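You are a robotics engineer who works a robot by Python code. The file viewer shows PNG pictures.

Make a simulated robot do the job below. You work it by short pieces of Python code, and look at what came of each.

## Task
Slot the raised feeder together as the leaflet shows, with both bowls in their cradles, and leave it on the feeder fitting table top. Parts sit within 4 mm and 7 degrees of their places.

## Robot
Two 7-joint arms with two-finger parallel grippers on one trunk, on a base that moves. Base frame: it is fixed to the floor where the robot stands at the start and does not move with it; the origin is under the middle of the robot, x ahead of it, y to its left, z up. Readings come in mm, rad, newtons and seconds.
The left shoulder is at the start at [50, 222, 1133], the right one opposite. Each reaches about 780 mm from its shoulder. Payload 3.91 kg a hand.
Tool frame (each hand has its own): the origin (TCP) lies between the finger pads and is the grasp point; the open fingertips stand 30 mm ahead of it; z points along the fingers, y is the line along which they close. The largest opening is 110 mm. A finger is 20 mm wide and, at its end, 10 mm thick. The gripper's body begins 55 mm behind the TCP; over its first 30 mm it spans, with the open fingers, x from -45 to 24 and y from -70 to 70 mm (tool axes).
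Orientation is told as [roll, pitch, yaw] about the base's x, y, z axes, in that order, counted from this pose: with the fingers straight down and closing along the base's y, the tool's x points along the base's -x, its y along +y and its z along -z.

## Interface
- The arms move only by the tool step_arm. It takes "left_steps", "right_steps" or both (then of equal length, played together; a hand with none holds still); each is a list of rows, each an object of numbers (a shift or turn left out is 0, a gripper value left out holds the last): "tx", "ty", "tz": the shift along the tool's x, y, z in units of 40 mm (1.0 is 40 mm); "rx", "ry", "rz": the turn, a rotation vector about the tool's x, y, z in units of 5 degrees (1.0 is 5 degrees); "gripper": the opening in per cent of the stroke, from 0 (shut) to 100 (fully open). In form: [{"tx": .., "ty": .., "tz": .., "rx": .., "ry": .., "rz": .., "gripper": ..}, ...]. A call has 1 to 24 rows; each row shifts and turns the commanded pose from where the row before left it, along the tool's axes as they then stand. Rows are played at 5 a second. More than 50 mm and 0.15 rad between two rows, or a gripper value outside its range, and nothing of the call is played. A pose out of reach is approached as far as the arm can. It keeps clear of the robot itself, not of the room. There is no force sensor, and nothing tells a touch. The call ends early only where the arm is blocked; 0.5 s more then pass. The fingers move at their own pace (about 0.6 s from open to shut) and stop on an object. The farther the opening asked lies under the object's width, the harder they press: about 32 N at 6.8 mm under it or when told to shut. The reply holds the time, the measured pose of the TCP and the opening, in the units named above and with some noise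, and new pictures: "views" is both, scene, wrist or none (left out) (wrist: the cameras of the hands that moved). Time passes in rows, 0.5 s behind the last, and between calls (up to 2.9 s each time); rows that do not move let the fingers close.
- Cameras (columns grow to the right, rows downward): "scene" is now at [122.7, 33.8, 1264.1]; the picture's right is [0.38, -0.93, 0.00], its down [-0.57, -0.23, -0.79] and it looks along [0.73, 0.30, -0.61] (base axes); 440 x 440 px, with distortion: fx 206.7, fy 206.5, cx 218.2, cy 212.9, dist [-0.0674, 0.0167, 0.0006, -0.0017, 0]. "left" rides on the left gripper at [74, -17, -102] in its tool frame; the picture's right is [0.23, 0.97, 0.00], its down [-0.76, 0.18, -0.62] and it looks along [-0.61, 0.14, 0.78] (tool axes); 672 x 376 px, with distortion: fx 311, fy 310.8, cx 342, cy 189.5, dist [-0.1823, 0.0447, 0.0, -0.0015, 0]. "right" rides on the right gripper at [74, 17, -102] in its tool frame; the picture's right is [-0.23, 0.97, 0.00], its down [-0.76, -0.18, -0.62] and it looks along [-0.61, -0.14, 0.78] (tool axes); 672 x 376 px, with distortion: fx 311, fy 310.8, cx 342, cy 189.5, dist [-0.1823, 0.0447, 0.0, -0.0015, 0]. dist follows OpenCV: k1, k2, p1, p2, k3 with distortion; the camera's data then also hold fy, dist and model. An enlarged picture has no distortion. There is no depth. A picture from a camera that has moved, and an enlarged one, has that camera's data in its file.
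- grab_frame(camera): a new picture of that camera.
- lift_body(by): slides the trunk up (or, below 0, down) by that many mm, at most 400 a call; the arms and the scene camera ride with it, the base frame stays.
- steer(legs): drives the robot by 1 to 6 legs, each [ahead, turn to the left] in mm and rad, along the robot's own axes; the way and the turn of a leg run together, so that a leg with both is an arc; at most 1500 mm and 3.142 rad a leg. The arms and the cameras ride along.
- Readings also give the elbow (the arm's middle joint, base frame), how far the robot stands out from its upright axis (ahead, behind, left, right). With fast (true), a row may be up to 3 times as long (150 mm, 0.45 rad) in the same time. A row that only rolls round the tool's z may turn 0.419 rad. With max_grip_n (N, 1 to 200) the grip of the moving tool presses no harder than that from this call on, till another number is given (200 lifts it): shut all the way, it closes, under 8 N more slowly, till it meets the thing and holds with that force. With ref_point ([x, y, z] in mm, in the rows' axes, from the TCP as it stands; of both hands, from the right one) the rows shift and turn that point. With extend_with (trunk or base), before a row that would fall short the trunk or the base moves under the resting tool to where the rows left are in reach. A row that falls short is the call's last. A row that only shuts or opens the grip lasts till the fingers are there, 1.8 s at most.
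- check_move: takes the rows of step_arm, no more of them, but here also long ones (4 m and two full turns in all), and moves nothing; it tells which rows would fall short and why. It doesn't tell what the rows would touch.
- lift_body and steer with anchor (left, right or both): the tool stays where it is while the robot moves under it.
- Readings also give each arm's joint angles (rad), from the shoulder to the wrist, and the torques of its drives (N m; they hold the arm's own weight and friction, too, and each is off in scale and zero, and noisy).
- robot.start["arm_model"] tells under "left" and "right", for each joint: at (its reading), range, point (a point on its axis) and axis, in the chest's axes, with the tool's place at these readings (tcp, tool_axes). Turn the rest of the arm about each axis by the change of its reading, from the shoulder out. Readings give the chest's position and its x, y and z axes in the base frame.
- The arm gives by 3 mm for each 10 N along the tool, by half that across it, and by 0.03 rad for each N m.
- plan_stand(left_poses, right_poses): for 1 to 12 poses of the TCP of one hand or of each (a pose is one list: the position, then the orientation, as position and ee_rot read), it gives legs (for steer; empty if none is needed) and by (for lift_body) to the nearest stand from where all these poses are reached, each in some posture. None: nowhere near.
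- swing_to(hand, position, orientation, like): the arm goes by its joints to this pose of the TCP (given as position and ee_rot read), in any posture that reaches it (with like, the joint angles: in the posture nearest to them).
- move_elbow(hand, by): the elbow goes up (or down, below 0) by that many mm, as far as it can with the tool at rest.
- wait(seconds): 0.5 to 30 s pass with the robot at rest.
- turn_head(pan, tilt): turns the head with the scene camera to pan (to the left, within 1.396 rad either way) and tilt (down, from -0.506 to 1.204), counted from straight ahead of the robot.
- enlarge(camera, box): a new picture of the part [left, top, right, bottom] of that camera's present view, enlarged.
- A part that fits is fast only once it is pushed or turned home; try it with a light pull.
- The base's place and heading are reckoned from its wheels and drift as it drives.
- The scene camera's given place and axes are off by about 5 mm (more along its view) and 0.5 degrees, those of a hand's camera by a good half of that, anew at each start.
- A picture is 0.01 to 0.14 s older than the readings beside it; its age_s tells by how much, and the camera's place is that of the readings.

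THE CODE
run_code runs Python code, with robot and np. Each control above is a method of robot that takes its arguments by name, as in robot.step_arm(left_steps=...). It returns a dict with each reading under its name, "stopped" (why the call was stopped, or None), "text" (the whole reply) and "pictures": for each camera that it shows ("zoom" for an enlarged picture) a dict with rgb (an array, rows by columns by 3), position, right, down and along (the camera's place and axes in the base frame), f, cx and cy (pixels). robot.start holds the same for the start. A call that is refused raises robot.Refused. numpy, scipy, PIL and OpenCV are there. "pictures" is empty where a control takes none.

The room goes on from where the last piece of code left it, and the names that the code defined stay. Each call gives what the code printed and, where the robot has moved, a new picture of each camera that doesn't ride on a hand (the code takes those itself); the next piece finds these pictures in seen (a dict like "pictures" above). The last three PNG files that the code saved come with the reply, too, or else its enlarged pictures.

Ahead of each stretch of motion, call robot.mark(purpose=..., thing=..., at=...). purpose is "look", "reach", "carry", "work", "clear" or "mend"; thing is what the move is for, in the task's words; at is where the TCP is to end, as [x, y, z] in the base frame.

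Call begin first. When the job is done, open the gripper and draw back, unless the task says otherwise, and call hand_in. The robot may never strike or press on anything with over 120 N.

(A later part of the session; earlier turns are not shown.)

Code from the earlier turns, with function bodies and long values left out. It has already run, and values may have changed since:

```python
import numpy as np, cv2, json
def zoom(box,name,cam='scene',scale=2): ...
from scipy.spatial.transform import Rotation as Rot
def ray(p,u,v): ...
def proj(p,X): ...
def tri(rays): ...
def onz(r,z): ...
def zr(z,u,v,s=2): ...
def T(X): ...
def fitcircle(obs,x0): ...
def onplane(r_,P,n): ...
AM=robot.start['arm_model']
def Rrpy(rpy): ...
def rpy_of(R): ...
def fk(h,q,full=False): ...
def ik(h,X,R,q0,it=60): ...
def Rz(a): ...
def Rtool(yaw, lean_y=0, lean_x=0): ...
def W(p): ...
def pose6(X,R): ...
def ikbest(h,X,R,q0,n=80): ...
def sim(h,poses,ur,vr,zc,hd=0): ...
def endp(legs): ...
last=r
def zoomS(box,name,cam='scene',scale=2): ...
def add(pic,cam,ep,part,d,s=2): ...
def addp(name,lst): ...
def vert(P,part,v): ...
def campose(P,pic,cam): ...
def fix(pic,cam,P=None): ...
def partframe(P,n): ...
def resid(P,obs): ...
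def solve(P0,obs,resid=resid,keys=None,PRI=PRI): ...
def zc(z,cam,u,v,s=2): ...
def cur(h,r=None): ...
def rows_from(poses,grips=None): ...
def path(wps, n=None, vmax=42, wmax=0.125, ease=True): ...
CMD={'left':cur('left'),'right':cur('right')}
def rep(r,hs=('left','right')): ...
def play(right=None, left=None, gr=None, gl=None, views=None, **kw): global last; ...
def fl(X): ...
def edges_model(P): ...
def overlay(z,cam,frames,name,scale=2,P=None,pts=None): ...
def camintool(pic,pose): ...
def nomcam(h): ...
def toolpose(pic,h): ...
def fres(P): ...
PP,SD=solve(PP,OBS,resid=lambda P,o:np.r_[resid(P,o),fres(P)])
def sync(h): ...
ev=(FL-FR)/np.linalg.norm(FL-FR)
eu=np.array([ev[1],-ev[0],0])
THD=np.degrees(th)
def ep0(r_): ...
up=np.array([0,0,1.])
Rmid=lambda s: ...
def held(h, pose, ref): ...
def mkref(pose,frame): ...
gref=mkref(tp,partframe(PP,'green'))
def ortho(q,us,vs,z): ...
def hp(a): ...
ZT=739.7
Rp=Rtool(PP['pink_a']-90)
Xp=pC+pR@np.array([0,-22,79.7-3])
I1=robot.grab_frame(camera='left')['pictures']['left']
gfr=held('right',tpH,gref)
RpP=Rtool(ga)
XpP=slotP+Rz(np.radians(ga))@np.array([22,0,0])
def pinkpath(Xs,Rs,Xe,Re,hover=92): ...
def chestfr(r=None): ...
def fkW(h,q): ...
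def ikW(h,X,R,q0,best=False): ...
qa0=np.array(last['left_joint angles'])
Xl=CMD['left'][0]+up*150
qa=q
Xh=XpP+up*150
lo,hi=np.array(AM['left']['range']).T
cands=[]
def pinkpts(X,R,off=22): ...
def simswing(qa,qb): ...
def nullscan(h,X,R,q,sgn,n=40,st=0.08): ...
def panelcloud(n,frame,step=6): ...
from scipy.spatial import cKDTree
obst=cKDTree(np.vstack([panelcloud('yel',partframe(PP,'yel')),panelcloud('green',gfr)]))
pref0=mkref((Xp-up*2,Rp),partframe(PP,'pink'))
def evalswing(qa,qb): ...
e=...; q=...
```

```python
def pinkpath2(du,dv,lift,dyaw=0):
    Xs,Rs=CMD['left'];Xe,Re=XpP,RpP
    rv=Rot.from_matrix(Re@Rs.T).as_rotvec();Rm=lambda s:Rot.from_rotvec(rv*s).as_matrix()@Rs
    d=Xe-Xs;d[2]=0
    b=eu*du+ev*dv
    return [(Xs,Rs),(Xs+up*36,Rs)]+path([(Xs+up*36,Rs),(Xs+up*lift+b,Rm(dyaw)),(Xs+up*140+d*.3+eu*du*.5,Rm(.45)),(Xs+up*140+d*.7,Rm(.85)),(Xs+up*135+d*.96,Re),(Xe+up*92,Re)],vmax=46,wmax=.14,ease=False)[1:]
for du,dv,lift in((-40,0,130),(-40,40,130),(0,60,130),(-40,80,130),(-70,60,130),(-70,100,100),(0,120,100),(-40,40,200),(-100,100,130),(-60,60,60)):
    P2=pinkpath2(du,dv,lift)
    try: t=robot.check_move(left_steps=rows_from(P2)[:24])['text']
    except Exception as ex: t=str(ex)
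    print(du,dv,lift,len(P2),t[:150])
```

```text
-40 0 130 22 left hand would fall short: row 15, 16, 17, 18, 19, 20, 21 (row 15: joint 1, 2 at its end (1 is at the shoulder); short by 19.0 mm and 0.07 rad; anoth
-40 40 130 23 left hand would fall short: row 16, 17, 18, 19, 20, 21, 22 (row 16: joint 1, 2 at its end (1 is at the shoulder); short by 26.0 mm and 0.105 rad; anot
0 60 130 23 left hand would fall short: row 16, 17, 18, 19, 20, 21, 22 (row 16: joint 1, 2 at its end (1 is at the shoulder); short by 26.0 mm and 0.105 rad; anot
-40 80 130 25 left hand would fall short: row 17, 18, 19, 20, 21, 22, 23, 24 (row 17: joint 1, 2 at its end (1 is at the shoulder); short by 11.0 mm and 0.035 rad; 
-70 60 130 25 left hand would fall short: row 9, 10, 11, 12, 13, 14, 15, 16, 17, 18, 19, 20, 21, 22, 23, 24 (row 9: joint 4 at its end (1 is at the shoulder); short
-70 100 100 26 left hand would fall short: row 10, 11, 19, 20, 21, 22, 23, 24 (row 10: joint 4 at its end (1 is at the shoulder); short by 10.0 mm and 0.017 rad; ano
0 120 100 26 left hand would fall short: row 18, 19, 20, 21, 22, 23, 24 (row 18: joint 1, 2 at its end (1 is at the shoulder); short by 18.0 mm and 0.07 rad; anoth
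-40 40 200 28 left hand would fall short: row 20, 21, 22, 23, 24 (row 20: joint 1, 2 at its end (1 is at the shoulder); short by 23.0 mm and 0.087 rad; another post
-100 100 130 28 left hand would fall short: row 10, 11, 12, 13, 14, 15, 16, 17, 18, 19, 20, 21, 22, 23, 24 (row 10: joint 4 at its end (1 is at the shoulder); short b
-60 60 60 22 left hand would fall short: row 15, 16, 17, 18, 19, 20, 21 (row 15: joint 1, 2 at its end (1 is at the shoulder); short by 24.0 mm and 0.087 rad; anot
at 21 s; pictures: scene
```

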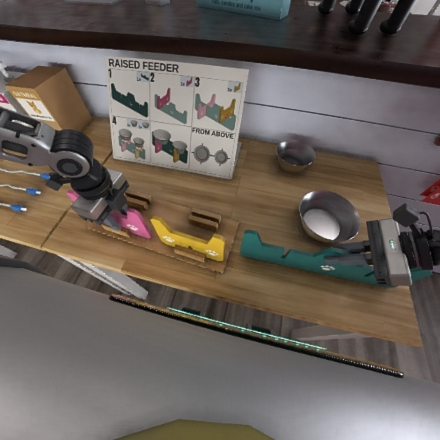

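```python
res_=[]
for lift in(170,200):
    q=qa0
    for s in np.linspace(0,1,8)[1:]: q,e,P=ikW('left',CMD['left'][0]+(up*lift)*s,Rp,q)
    qa=q
    for vv,yaw in((620,-70),(560,-60),(500,-45),(440,-30)):
      for uu in(125,):
        for z in(990,1020):
          for q1 in(0.9,1.3,1.7):
            qb,e,P=ikW('left',W([uu,vv,z]),Rtool(THD+yaw),[q1,0.6,-q1,2.1,1.5,-1.5,0.3])
            ev_=evalswing(qa,qb)
            print(lift,vv,yaw,z,np.round(qb,2).tolist(),round(e),'marg',round(np.minimum(qb-lo,hi-qb).min(),2),'elb',T(P[3]).round(),ev_)
```

```text
170 620 -70 990 [1.17, 0.93, -0.93, 2.29, 1.6, -1.96, 0.07] 0 marg 0.04 elb [  32.  870. 1070.] (42, 11, 878, 22)
170 620 -70 990 [1.45, 1.01, -1.24, 2.29, 1.67, -1.78, 0.05] 0 marg 0.22 elb [  24.  883. 1117.] (43, 13, 876, 20)
170 620 -70 990 [1.79, 1.04, -1.63, 2.29, 1.75, -1.6, 0.03] 0 marg 0.22 elb [  16.  887. 1168.] (39, 17, 871, 18)
170 620 -70 1020 [1.27, 0.92, -0.91, 2.27, 1.7, -2.01, 0.09] 0 marg 0.0 elb [  40.  867. 1086.] (60, 12, 891, 10)
170 620 -70 1020 [1.51, 1.0, -1.2, 2.27, 1.76, -1.84, 0.07] 0 marg 0.17 elb [  29.  880. 1129.] (61, 14, 889, 8)
170 620 -70 1020 [1.85, 1.03, -1.58, 2.27, 1.83, -1.66, 0.02] 0 marg 0.25 elb [  15.  885. 1179.] (58, 18, 884, 7)
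170 560 -60 990 [1.25, 0.71, -1.03, 2.25, 1.58, -1.97, 0.43] 0 marg 0.04 elb [  79.  822. 1068.] (23, 16, 866, 31)
170 560 -60 990 [1.47, 0.78, -1.27, 2.25, 1.66, -1.79, 0.42] 0 marg 0.21 elb [  75.  837. 1115.] (25, 18, 866, 26)
170 560 -60 990 [1.77, 0.81, -1.6, 2.25, 1.75, -1.57, 0.39] 0 marg 0.26 elb [  67.  843. 1175.] (24, 23, 865, 20)
170 560 -60 1020 [1.33, 0.7, -1.01, 2.22, 1.68, -2.01, 0.45] 0 marg 0.0 elb [  87.  818. 1087.] (43, 18, 878, 18)
170 560 -60 1020 [1.54, 0.77, -1.23, 2.22, 1.75, -1.84, 0.43] 0 marg 0.17 elb [  79.  834. 1131.] (44, 20, 879, 14)
170 560 -60 1020 [1.83, 0.81, -1.55, 2.22, 1.84, -1.62, 0.38] 0 marg 0.29 elb [  64.  841. 1189.] (42, 24, 877, 10)
170 500 -45 990 [1.27, 0.48, -1.09, 2.16, 1.53, -2.0, 0.82] 0 marg 0.01 elb [ 114.  763. 1061.] (9, 21, 857, 41)
170 500 -45 990 [1.49, 0.56, -1.31, 2.16, 1.63, -1.79, 0.82] 0 marg 0.21 elb [ 114.  781. 1115.] (14, 24, 860, 31)
170 500 -45 990 [1.76, 0.58, -1.58, 2.16, 1.75, -1.56, 0.79] 0 marg 0.35 elb [ 106.  788. 1180.] (19, 28, 863, 22)
170 500 -45 1020 [1.37, 0.48, -1.07, 2.14, 1.64, -2.01, 0.85] 0 marg 0.0 elb [ 121.  761. 1087.] (27, 22, 869, 27)
170 500 -45 1020 [1.55, 0.54, -1.26, 2.14, 1.72, -1.83, 0.83] 0 marg 0.18 elb [ 116.  778. 1133.] (31, 25, 872, 20)
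170 500 -45 1020 [1.81, 0.58, -1.54, 2.14, 1.83, -1.6, 0.78] 0 marg 0.38 elb [ 103.  787. 1195.] (33, 29, 873, 13)
170 440 -30 990 [1.32, 0.28, -1.16, 2.03, 1.49, -1.98, 1.16] 0 marg 0.03 elb [ 135.  705. 1066.] (2, 25, 850, 49)
170 440 -30 990 [1.5, 0.34, -1.33, 2.03, 1.61, -1.79, 1.17] 0 marg 0.22 elb [ 138.  721. 1116.] (7, 28, 856, 37)
170 440 -30 990 [1.75, 0.37, -1.57, 2.03, 1.75, -1.55, 1.14] 0 marg 0.46 elb [ 132.  729. 1182.] (15, 33, 861, 24)
170 440 -30 1020 [1.4, 0.27, -1.13, 2.01, 1.59, -2.0, 1.18] 0 marg 0.01 elb [ 141.  703. 1091.] (16, 27, 862, 35)
170 440 -30 1020 [1.57, 0.33, -1.29, 2.01, 1.69, -1.82, 1.17] 0 marg 0.19 elb [ 139.  719. 1137.] (22, 30, 866, 26)
170 440 -30 1020 [1.81, 0.37, -1.53, 2.01, 1.82, -1.59, 1.13] 0 marg 0.42 elb [ 128.  728. 1200.] (27, 34, 870, 16)
200 620 -70 990 [1.17, 0.93, -0.93, 2.29, 1.6, -1.96, 0.07] 0 marg 0.04 elb [  32.  870. 1070.] (47, 11, 888, 13)
200 620 -70 990 [1.45, 1.01, -1.24, 2.29, 1.67, -1.78, 0.05] 0 marg 0.22 elb [  24.  883. 1117.] (48, 13, 887, 10)
200 620 -70 990 [1.79, 1.04, -1.63, 2.29, 1.75, -1.6, 0.03] 0 marg 0.22 elb [  16.  887. 1168.] (45, 17, 883, 7)
200 620 -70 1020 [1.27, 0.92, -0.91, 2.27, 1.7, -2.01, 0.09] 0 marg 0.0 elb [  40.  867. 1086.] (67, 13, 903, 24)
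200 620 -70 1020 [1.51, 1.0, -1.2, 2.27, 1.76, -1.84, 0.07] 0 marg 0.17 elb [  29.  880. 1129.] (68, 15, 902, 21)
200 620 -70 1020 [1.85, 1.03, -1.58, 2.27, 1.83, -1.66, 0.02] 0 marg 0.25 elb [  15.  885. 1179.] (66, 18, 898, 19)
200 560 -60 990 [1.25, 0.71, -1.03, 2.25, 1.58, -1.97, 0.43] 0 marg 0.04 elb [  79.  822. 1068.] (30, 16, 878, 20)
200 560 -60 990 [1.47, 0.78, -1.27, 2.25, 1.66, -1.79, 0.42] 0 marg 0.21 elb [  75.  837. 1115.] (32, 18, 879, 14)
200 560 -60 990 [1.77, 0.81, -1.6, 2.25, 1.75, -1.57, 0.39] 0 marg 0.26 elb [  67.  843. 1175.] (33, 23, 880, 6)
200 560 -60 1020 [1.33, 0.7, -1.01, 2.22, 1.68, -2.01, 0.45] 0 marg 0.0 elb [  87.  818. 1087.] (51, 18, 892, 32)
200 560 -60 1020 [1.54, 0.77, -1.23, 2.22, 1.75, -1.84, 0.43] 0 marg 0.17 elb [  79.  834. 1131.] (54, 20, 893, 27)
200 560 -60 1020 [1.83, 0.81, -1.55, 2.22, 1.84, -1.62, 0.38] 0 marg 0.29 elb [  64.  841. 1189.] (53, 24, 893, 21)
200 500 -45 990 [1.27, 0.48, -1.09, 2.16, 1.53, -2.0, 0.82] 0 marg 0.01 elb [ 114.  763. 1061.] (18, 20, 871, 28)
200 500 -45 990 [1.49, 0.56, -1.31, 2.16, 1.63, -1.79, 0.82] 0 marg 0.21 elb [ 114.  781. 1115.] (25, 23, 875, 17)
200 500 -45 990 [1.76, 0.58, -1.58, 2.16, 1.75, -1.56, 0.79] 0 marg 0.35 elb [ 106.  788. 1180.] (31, 28, 879, 6)
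200 500 -45 1020 [1.37, 0.48, -1.07, 2.14, 1.64, -2.01, 0.85] 0 marg 0.0 elb [ 121.  761. 1087.] (39, 22, 885, 40)
200 500 -45 1020 [1.55, 0.54, -1.26, 2.14, 1.72, -1.83, 0.83] 0 marg 0.18 elb [ 116.  778. 1133.] (43, 25, 888, 32)
200 500 -45 1020 [1.81, 0.58, -1.54, 2.14, 1.83, -1.6, 0.78] 0 marg 0.38 elb [ 103.  787. 1195.] (46, 29, 891, 22)
200 440 -30 990 [1.32, 0.28, -1.16, 2.03, 1.49, -1.98, 1.16] 0 marg 0.03 elb [ 135.  705. 1066.] (12, 25, 866, 35)
200 440 -30 990 [1.5, 0.34, -1.33, 2.03, 1.61, -1.79, 1.17] 0 marg 0.22 elb [ 138.  721. 1116.] (22, 28, 873, 22)
200 440 -30 990 [1.75, 0.37, -1.57, 2.03, 1.75, -1.55, 1.14] 0 marg 0.46 elb [ 132.  729. 1182.] (29, 33, 879, 7)
200 440 -30 1020 [1.4, 0.27, -1.13, 2.01, 1.59, -2.0, 1.18] 0 marg 0.01 elb [ 141.  703. 1091.] (29, 27, 879, 47)
200 440 -30 1020 [1.57, 0.33, -1.29, 2.01, 1.69, -1.82, 1.17] 0 marg 0.19 elb [ 139.  719. 1137.] (37, 30, 884, 36)
200 440 -30 1020 [1.81, 0.37, -1.53, 2.01, 1.82, -1.59, 1.13] 0 marg 0.42 elb [ 128.  728. 1200.] (42, 34, 889, 24)
at 21 s; pictures: none, as the robot has not moved
```

```python
tpI=toolpose(I1,'left');pref=mkref(tpI,partframe(PP,'pink'));print(pref[0])
X,R=CMD['left']
robot.mark(purpose='reach',thing='pink cross panel of the raised feeder',at=fl(X))
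r=play(left=[(X,R),(X,R)],gl=0)
assert 6<r['left_width']<10.5
robot.mark(purpose='carry',thing='pink cross panel of the raised feeder',at=fl(XpP))
r=play(left=[(X+up*z,R) for z in(0,10,32,72,116,155,175)])
qa=np.array(r['left_joint angles'])
Xm,Rm_=W([125,620,1000]),Rtool(THD-70)
qb,e,P=ikW('left',Xm,Rm_,[1.5,1.01,-1.27,2.29,1.7,-1.78,0.05]);print(np.round(qb,2).tolist(),e,evalswing(qa,qb))
J1=robot.grab_frame(camera='left')['pictures']['left']
fr={'pink':held('left',toolpose(J1,'left'),pref)}
overlay(J1,'left',fr,'l.png')
```

```text
[24.6 -1.3 74.5]
["left joints allow a turn about the tool's z of: [2.443, -3.665]"]
left pos [502.8 596.1 820.7] T [103.2 722.4 820.7] err [ 0.2 -1.8 -1.9] rot err [ 0.13 -0.1  -0.1 ] w 8.3 elbowT [ -24.7  899.3 1199.8]
   q [-0.932, 2.049, 0.3, 2.243, 1.351, -0.866, -0.602] tq [6.45, 4.36, 4.31, -0.13, 0.01, -0.02, -0.22]
t 21.6 stopped None chest [263.2, 240.9, 1132.2]
["left joints allow a turn about the tool's z of: [2.094, -4.189]"]
left pos [501.  598.3 998.1] T [101.8 724.9 998.1] err [-1.6  0.4  0.5] rot err [ 0.   0.  -0.1] w 8.3 elbowT [-107.4  920.  1228.1]
   q [-0.213, 1.899, 0.302, 2.325, 1.859, -1.408, -0.836] tq [4.88, 7.21, 5.4, -2.44, -0.06, 0.08, -0.16]
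t 23.2 stopped None chest [263.5, 240.2, 1133.2]
[1.5, 1.02, -1.27, 2.29, 1.71, -1.78, 0.05] 0.016936613499873743 (49, 14, 882, 19)
at 23 s; pictures: scene, l.png
```

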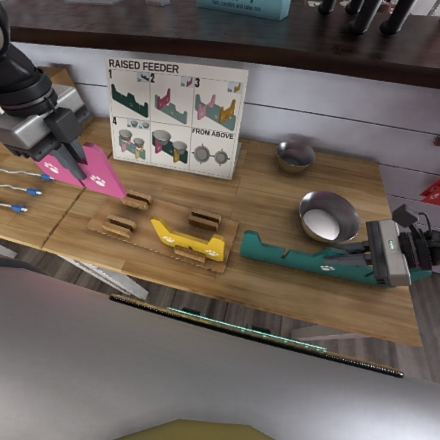

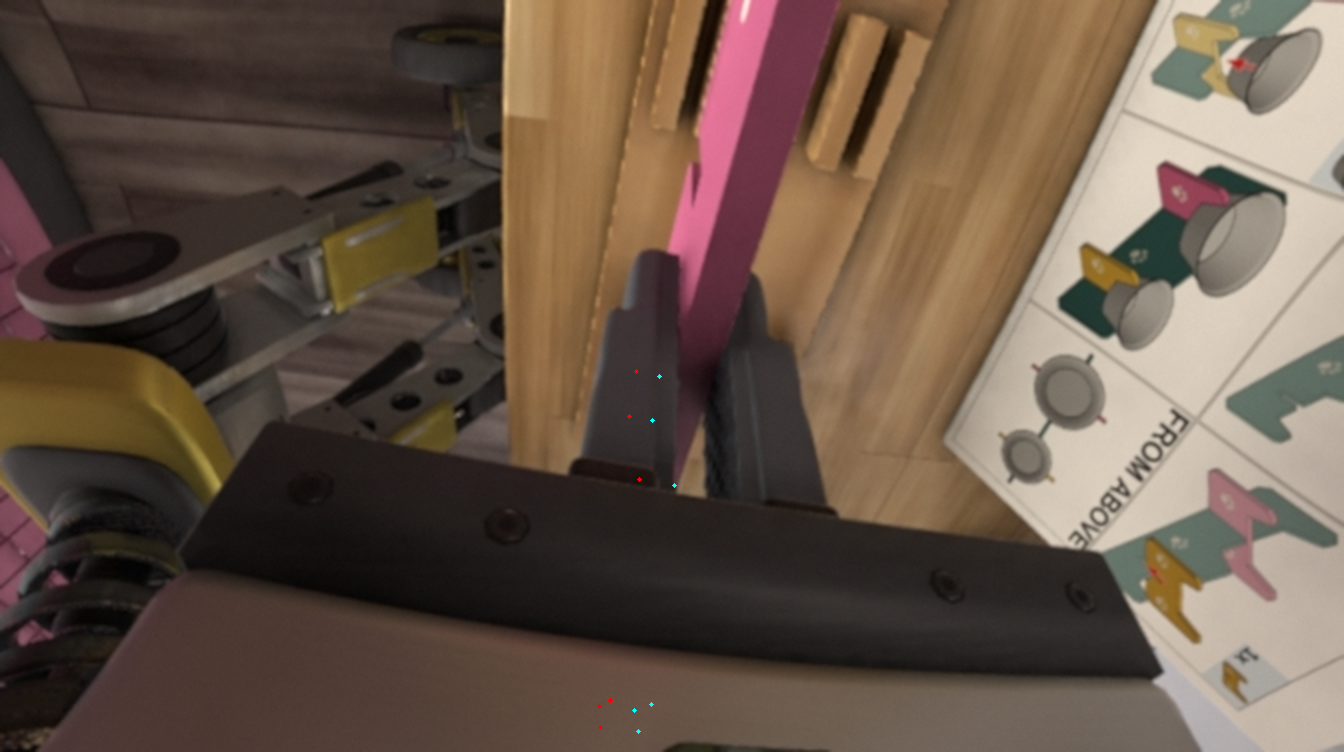

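```python
J2=zoom([30,120,140,220],'j2.png');tpJ=toolpose(J1,'left');overlay(J2,'scene',fr,'j2.png')
r=robot.swing_to(hand='left',position=fl(Xm),orientation=[float(v) for v in rpy_of(Rm_)],like=[float(v) for v in qb]);last=r
CMD['left']=(Xm,Rm_);rep(r);print(r['text'])
K1=robot.grab_frame(camera='left')['pictures']['left'];tpK=toolpose(K1,'left');print(tpK[0],Xm)
fr={'pink':held('left',tpK,pref)}
K2=zoom([60,130,190,260],'k2.png');overlay(K2,'scene',fr,'k2o.png')
```

```text
Traceback (most recent call last):
  File "code35", line 3, in <module>
    r=robot.swing_to(hand='left',position=fl(Xm),orientation=[float(v) for v in rpy_of(Rm_)],like=[float(v) for v in qb]);last=r
Refused: it found no way there; nothing moved
at 23 s; pictures: scene, j2.png
```

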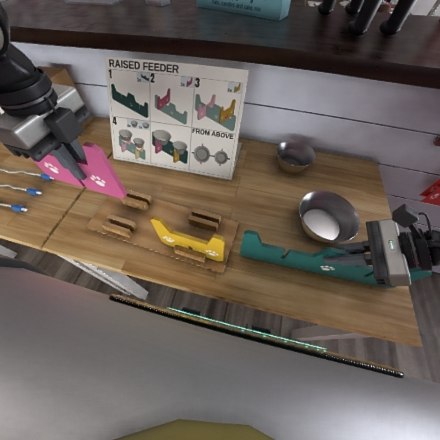

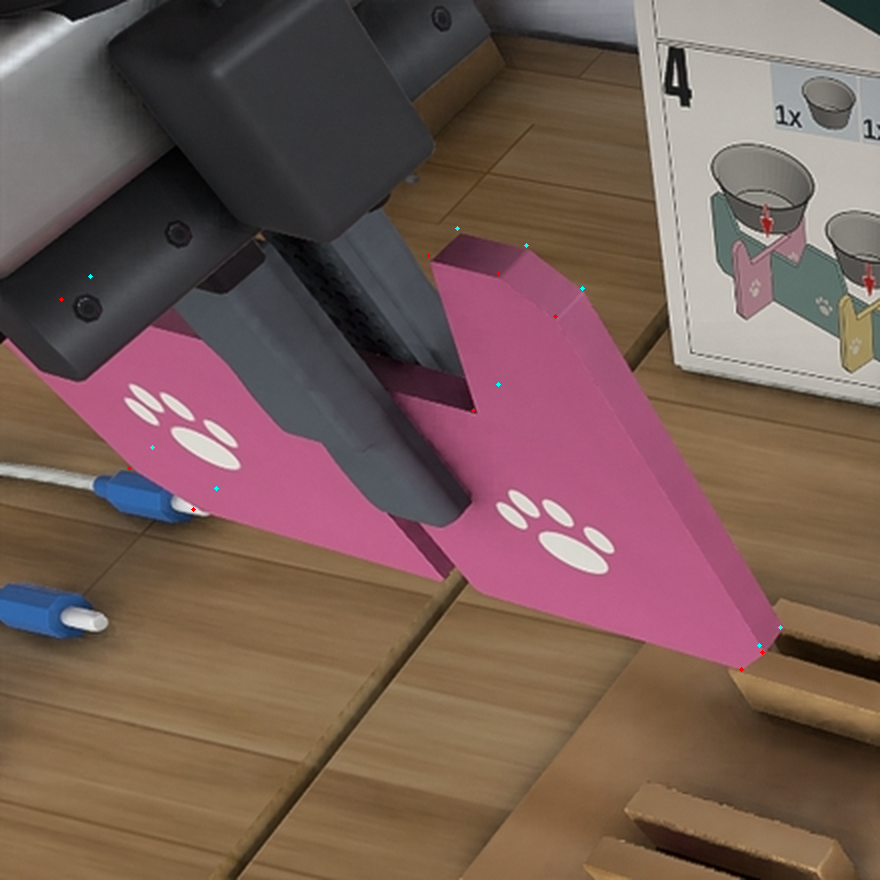

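```python
done=False
for uu,vv,z,yaw,q1 in((150,620,1010,-70,1.6),(140,600,1030,-65,1.7),(160,660,1010,-80,1.5),(170,600,1040,-65,1.7),(180,680,1030,-85,1.6),(150,520,1050,-50,1.8),(190,620,1070,-70,1.8)):
    Xm,Rm_=W([uu,vv,z]),Rtool(THD+yaw)
    qb,e,P=ikW('left',Xm,Rm_,[q1,0.8,-q1+0.2,2.1,1.6,-1.6,0.1]);ev_=evalswing(qa,qb)
    print(uu,vv,z,np.round(qb,2).tolist(),round(e,1),ev_)
    if ev_[0]<40 or e>1: continue
    try:
        r=robot.swing_to(hand='left',position=fl(Xm),orientation=[float(v) for v in rpy_of(Rm_)],like=[float(v) for v in qb]);last=r;done=True;break
    except robot.Refused as ex: print('  refused',ex)
if done:
    CMD['left']=(Xm,Rm_);rep(r)
    K1=robot.grab_frame(camera='left')['pictures']['left'];tpK=toolpose(K1,'left');print(tpK[0],Xm)
    fr={'pink':held('left',tpK,pref)}
    K2=zoom([60,110,200,250],'k2.png');overlay(K2,'scene',fr,'k2.png')
```

```text
150 620 1010 [1.63, 0.99, -1.39, 2.18, 1.73, -1.74, -0.01] 0.0 (62, 16, 881, 17)
  refused it found no way there; nothing moved
140 600 1030 [1.76, 0.93, -1.45, 2.19, 1.82, -1.72, 0.15] 0.0 (63, 19, 887, 8)
  refused it found no way there; nothing moved
160 660 1010 [1.54, 1.09, -1.29, 2.14, 1.7, -1.79, -0.34] 0.0 (73, 12, 888, 14)
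  refused it found no way there; nothing moved
170 600 1040 [1.77, 0.89, -1.46, 2.06, 1.81, -1.74, 0.07] 0.0 (73, 20, 886, 8)
  refused it found no way there; nothing moved
180 680 1030 [1.66, 1.1, -1.37, 2.03, 1.74, -1.8, -0.53] 0.0 (73, 13, 894, 7)
  refused it found no way there; nothing moved
150 520 1050 [1.86, 0.64, -1.51, 2.05, 1.89, -1.67, 0.56] 0.0 (50, 28, 884, 7)
  refused it found no way there; nothing moved
190 620 1070 [1.9, 0.9, -1.53, 1.95, 1.87, -1.77, -0.14] 0.0 (73, 21, 893, 0)
  refused it found no way there; nothing moved
at 23 s; pictures: scene
```

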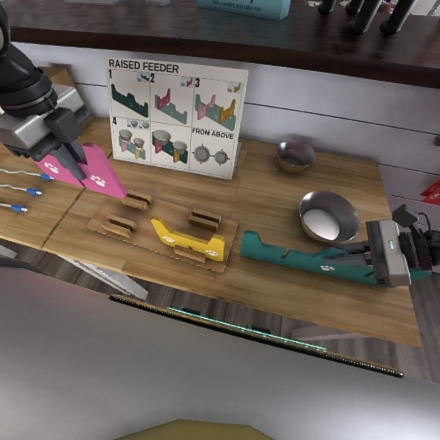

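```python
done=False
L=[(150,321,1060,0,1.8),(137,321,1100,0,1.9),(110,725,1000,-94,0.9),(140,725,1020,-94,1.3),(100,760,1000,-94,0.6),(150,760,1040,-94,1.4)]
for uu,vv,z,yaw,q1 in L:
    Xm,Rm_=W([uu,vv,z]),Rtool(THD+yaw)
    qb,e,P=ikW('left',Xm,Rm_,[q1,1.2 if vv>600 else 0.1,-q1+0.2,2.1,1.6,-1.6,-0.8 if vv>600 else 1.5]);ev_=evalswing(qa,qb)
    print(uu,vv,z,np.round(qb,2).tolist(),round(e,1),ev_,T(P[3]))
    if ev_[0]<35 or e>1: continue
    try:
        r=robot.swing_to(hand='left',position=fl(Xm),orientation=[float(v) for v in rpy_of(Rm_)],like=[float(v) for v in qb]);last=r;done=True;break
    except robot.Refused as ex: print('  refused',ex)
if done:
    CMD['left']=(Xm,Rm_);rep(r)
    K1=robot.grab_frame(camera='left')['pictures']['left'];tpK=toolpose(K1,'left');print(tpK[0],Xm)
    fr={'pink':held('left',tpK,pref)}
    K2=zoom([60,110,200,250],'k2.png');overlay(K2,'scene',fr,'k2.png')
```

```text
150 321 1060 [1.85, -0.04, -1.47, 1.52, 1.84, -1.67, 1.59] 0.0 (28, 43, 875, 17) [ 136.6  607.3 1215.8]
137 321 1100 [1.97, -0.04, -1.46, 1.5, 1.97, -1.68, 1.59] 0.0 (47, 46, 885, 3) [ 123.9  606.7 1250.9]
  refused it found no way there; nothing moved
110 725 1000 [0.97, 1.35, -0.69, 2.29, 1.67, -1.87, -0.74] 0.0 (73, 3, 913, 4) [ -76.6  927.4 1103.1]
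  refused it found no way there; nothing moved
140 725 1020 [1.39, 1.31, -1.08, 2.16, 1.71, -1.86, -0.77] 0.0 (73, 6, 913, 0) [ -53.2  922.  1125.3]
  refused it found no way there; nothing moved
100 760 1000 [0.59, 1.51, -0.34, 2.28, 1.7, -1.8, -0.89] 0.0 (73, 1, 923, 0) [-118.7  936.  1122.8]
left pos [493.4 632.9 999.8] T [100.8 760.3 999.8] err [ 0.7  0.4 -0.2] rot err [-0.11 -0.07  0.04] w 8.3 elbowT [-118.3  937.1 1123.3]
   q [0.501, 1.499, -0.248, 2.278, 1.691, -1.803, -0.894] tq [5.45, 6.73, 5.41, -1.0, -0.13, -0.08, -0.09]
right pos [605.6 106.7 849.8] T [113.3 222.4 849.8] err [-0.2  2.4  2.1] rot err [-0.11 -0.25 -0.04] w 8.6 elbowT [ -93.3  -96.9 1088.2]
   q [0.881, 1.386, -1.426, 2.091, -1.018, 0.737, -1.384] tq [4.89, 3.17, 5.28, 2.74, 1.01, -0.13, -0.08]
t 25.4 stopped None chest [263.0, 241.2, 1133.4]
[ 492.7  632.2 1000.4] [ 492.7  632.5 1000. ]
at 25 s; pictures: scene, k2.png
```

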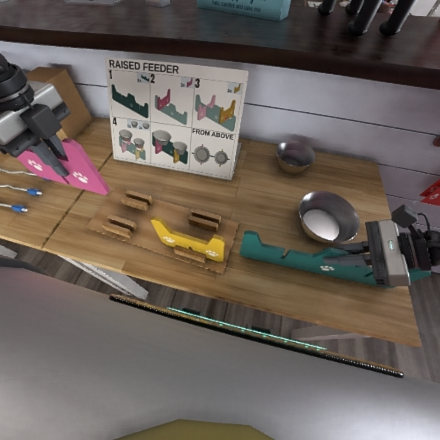

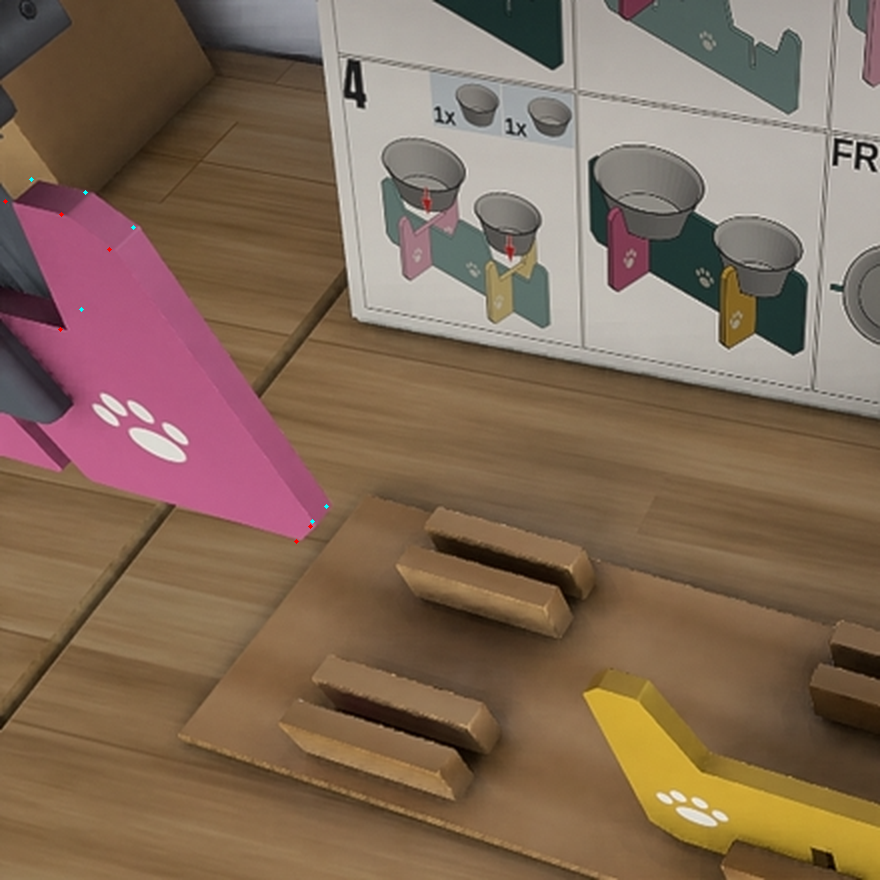

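```python
H1=robot.grab_frame(camera='right')['pictures']['right'];tpH=toolpose(H1,'right');gfr=held('right',tpH,gref)
slotP=gfr[0]+gfr[1]@np.array([0,PP['gP'],0]);ga=np.degrees(np.arctan2(gfr[1][1,0],gfr[1][0,0]));print(T(slotP),ga)
print(pref[0],pref[1])
RpP=Rtool(ga);XpP=slotP+Rz(np.radians(ga))@np.array([pref[0][0],0,0]);XpP[2]=ZT+pref[0][2]
Xs,Rs=CMD['left']
rv=Rot.from_matrix(RpP@Rs.T).as_rotvec();Rm=lambda s:Rot.from_rotvec(rv*s).as_matrix()@Rs
wp=[(Xs,Rs),(W([125,620,985]),Rm(.4)),(W([138,440,975]),Rm(.9)),(W([139,345,955]),RpP),(XpP+up*96,RpP)]
P2=path(wp,vmax=42,wmax=.135);print(len(P2))
print(robot.check_move(left_steps=rows_from(P2+[(XpP,RpP)]))['text'])
obst=cKDTree(np.vstack([panelcloud('yel',partframe(PP,'yel')),panelcloud('green',gfr)]))
print([round(obst.query(panelcloud('pink',held('left',p,pref)))[0].min()) for p in P2])
```

```text
[114.6 321.7 740.8] 10.475989899704576
[24.6 -1.3 74.5] [[ 0.  1.  0.]
 [ 1. -0.  0.]
 [ 0.  0. -1.]]
17
every row is in reach
[102, 90, 72, 61, 60, 55, 45, 38, 38, 54, 50, 33, 37, 29, 48, 37, 16]
at 25 s; pictures: scene
```

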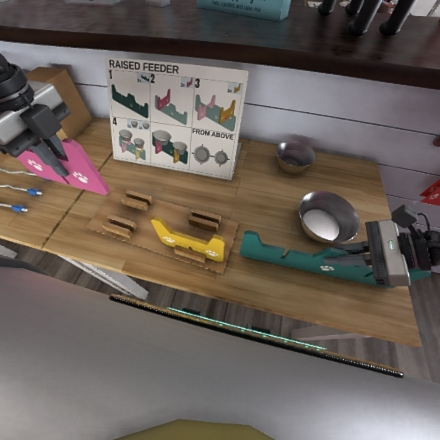

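```python
robot.mark(purpose='carry',thing='pink cross panel of the raised feeder',at=fl(XpP))
r=play(left=P2);rep(r,['right'])
def snap():
    global SL,SR,tpL,tpR
    SL=robot.grab_frame(camera='left')['pictures']['left'];SR=robot.grab_frame(camera='right')['pictures']['right']
    tpL=toolpose(SL,'left');tpR=toolpose(SR,'right')
snap()
fr={'pink':held('left',tpL,pref),'green':held('right',tpR,gref)}
def rel(fr,a,s0):
    c,R=fr['green'];d=R.T@(fr[a][0]-c)-[0,s0,0]
    return d,np.degrees(Rot.from_matrix(R.T@fr[a][1]@Rz(-np.pi/2)).as_rotvec())
print(rel(fr,'pink',PP['gP']))
overlay(SL,'left',fr,'l.png');overlay(SR,'right',fr,'r.png')
```

```text
["left joints allow a turn about the tool's z of: [4.538, -1.396]"]
left pos [612.9 208.3 911.1] T [139.3 320.9 911.1] err [ 0.3 -0.6  0.9] rot err [ 0.07 -0.05 -0.22] w 8.3 elbowT [ 145.1  607.6 1081.2]
   q [1.391, -0.035, -1.513, 1.634, 1.395, -1.646, 1.648] tq [11.02, -0.85, 6.88, 0.85, -0.01, 0.1, -0.14]
t 29.1 stopped None chest [263.7, 240.4, 1134.9]
right pos [605.6 106.7 849.9] T [113.3 222.4 849.9] err [-0.2  2.4  2.2] rot err [-0.11 -0.25 -0.04] w 8.6 elbowT [ -89.6  -93.1 1089.4]
   q [0.88, 1.384, -1.428, 2.087, -1.018, 0.735, -1.386] tq [4.85, 2.66, 5.05, 2.35, 1.05, -0.14, -0.11]
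t 29.1 stopped None chest [263.7, 240.4, 1134.9]
(array([ 1.1, -2.3, 95.3]), array([-0.2,  0.3, -0.2]))
at 29 s; pictures: scene, l.png, r.png
```

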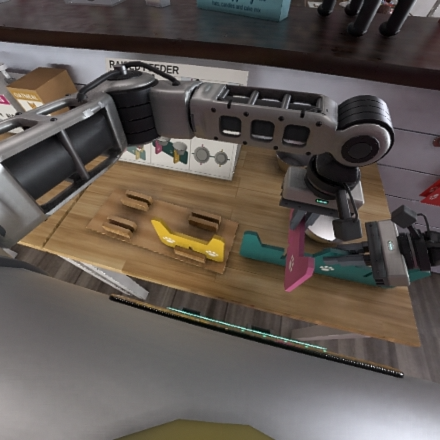

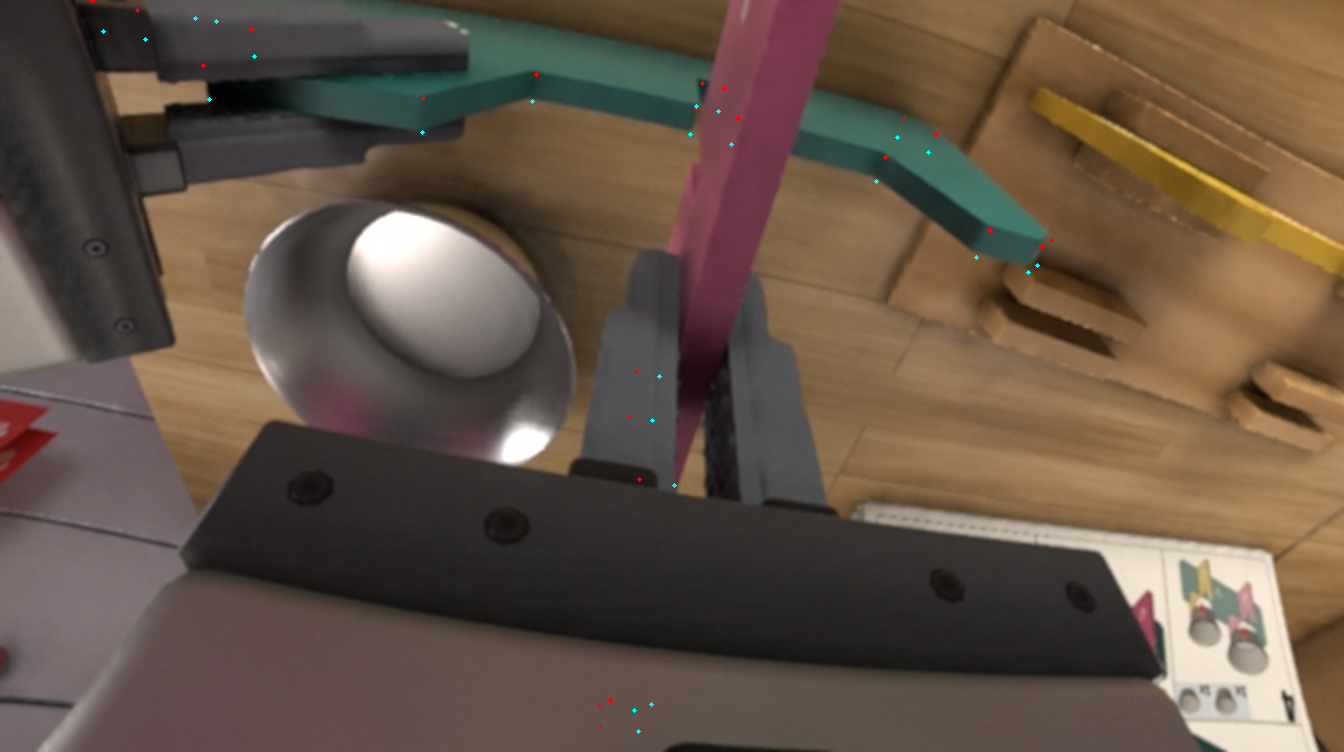

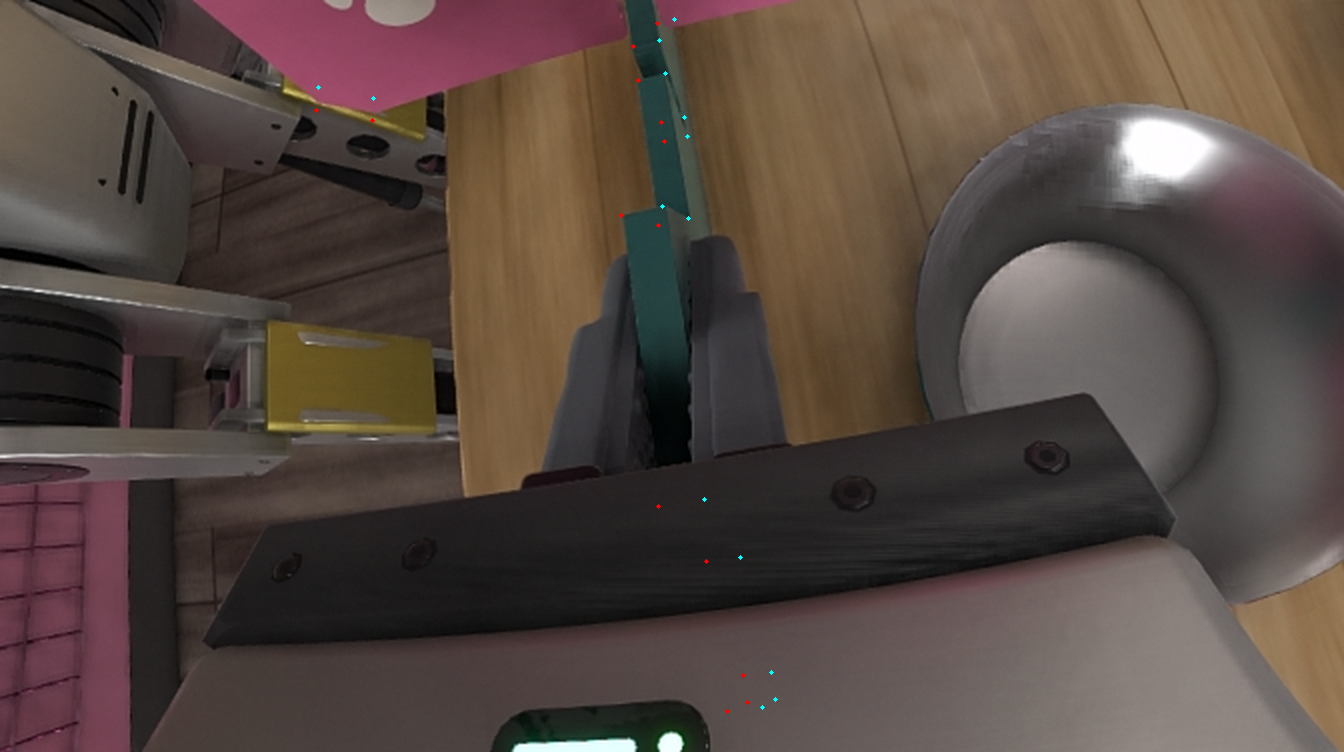

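```python
M1=zoom([255,205,345,300],'a.png')
M2=zoom([270,0,380,62],'b.png',cam='right')
M3=zoom([250,10,470,135],'c.png',cam='left')
```

```text
at 29 s; pictures: a.png, b.png, c.png
```

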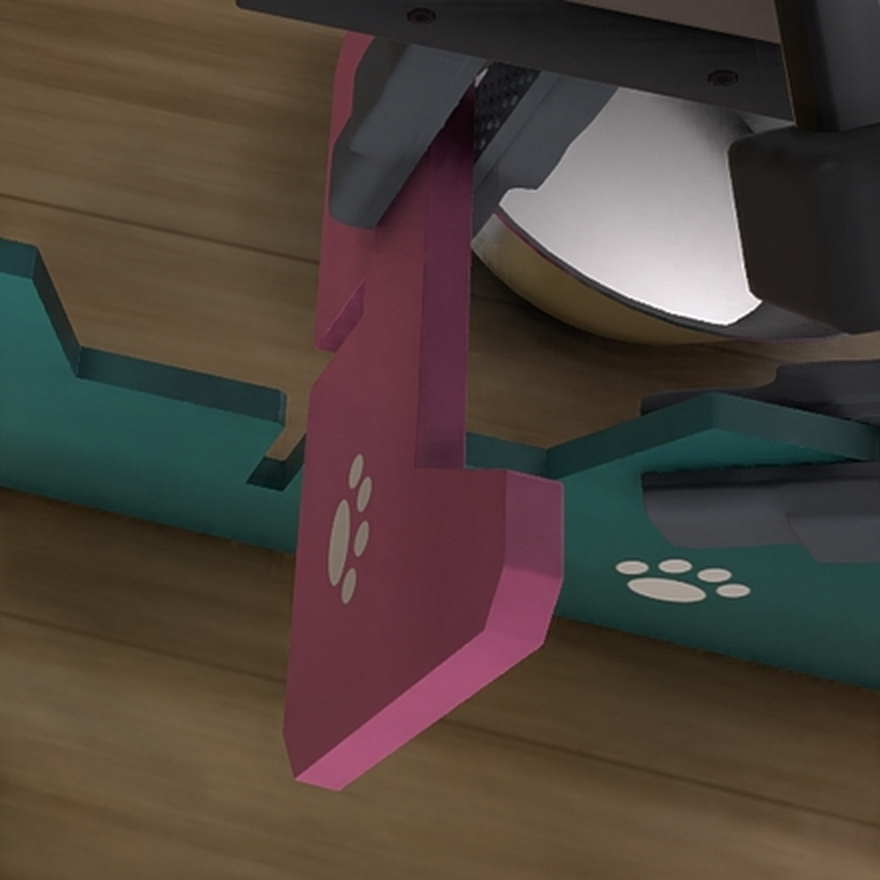

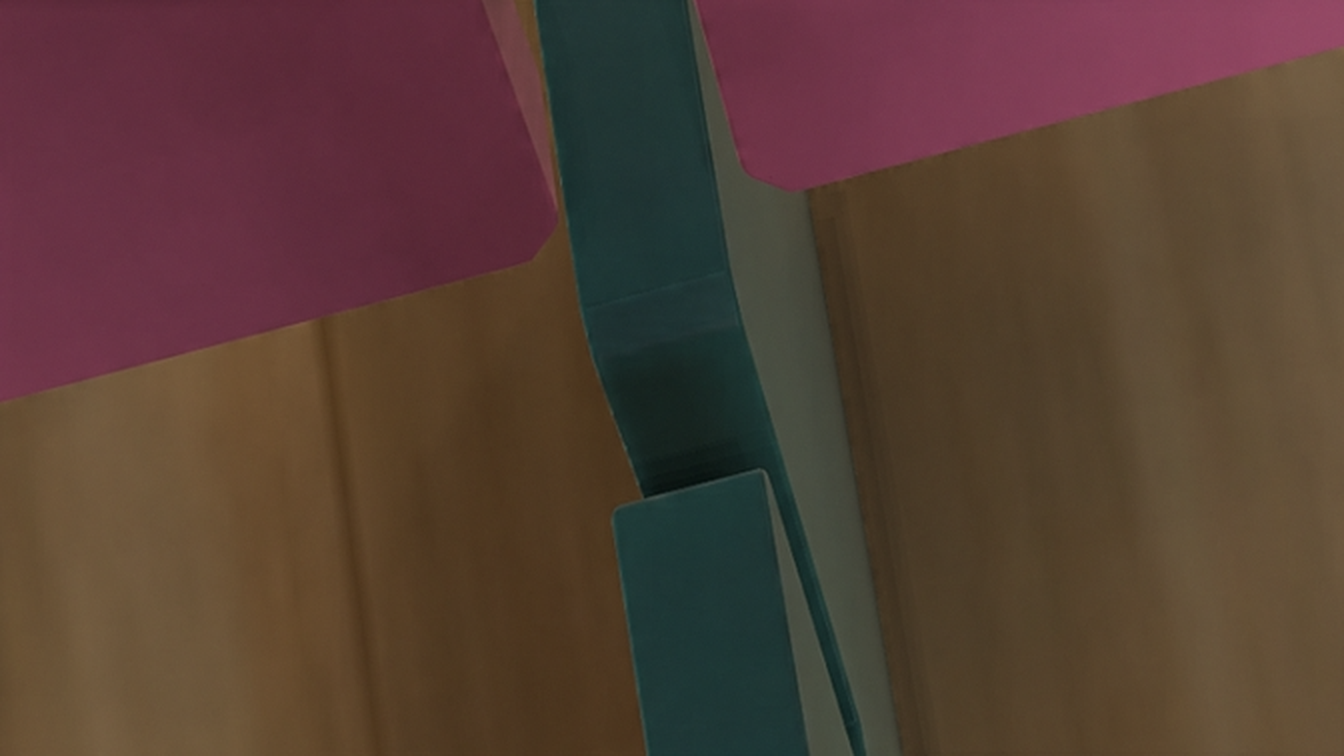

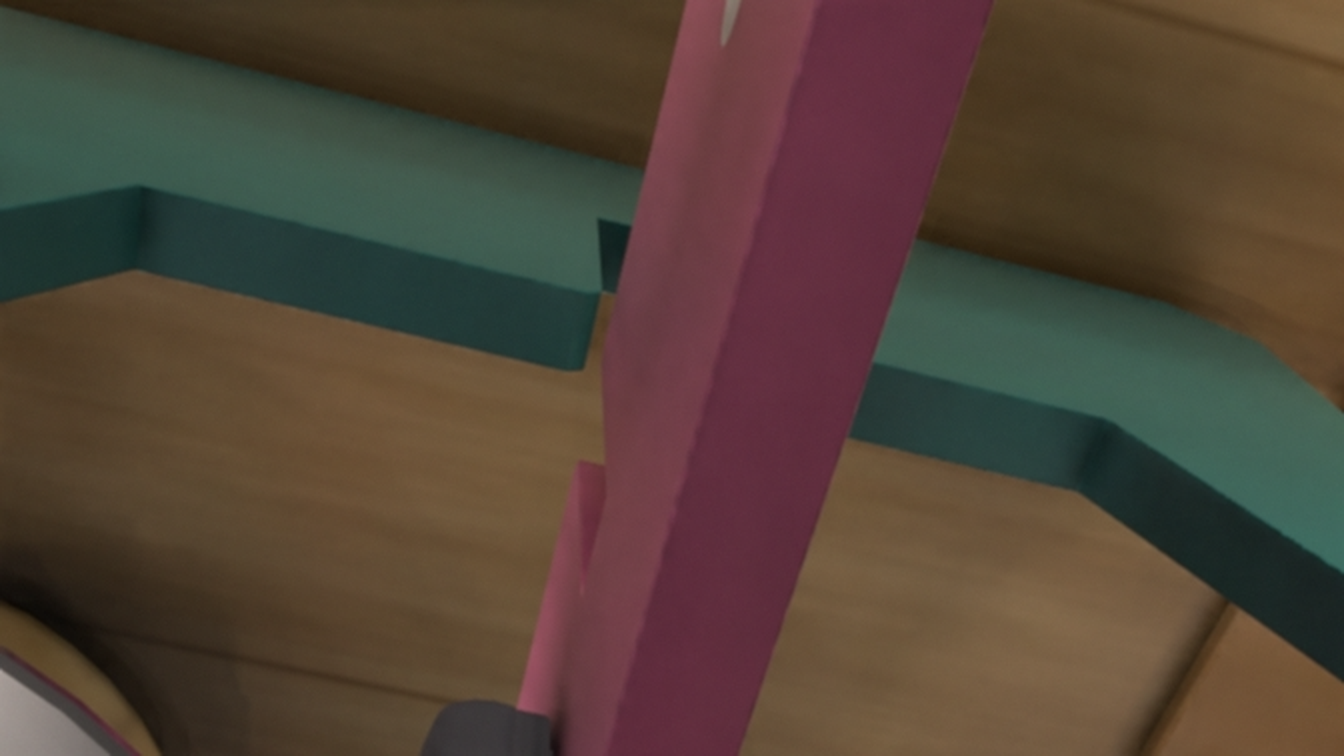

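```python
M4=zoom([120,0,400,130],'a.png',cam='right')
M5=zoom([190,0,560,160],'b.png',cam='left')
M6=zoom([235,215,335,300],'c.png')
```

```text
at 29 s; pictures: a.png, b.png, c.png
```

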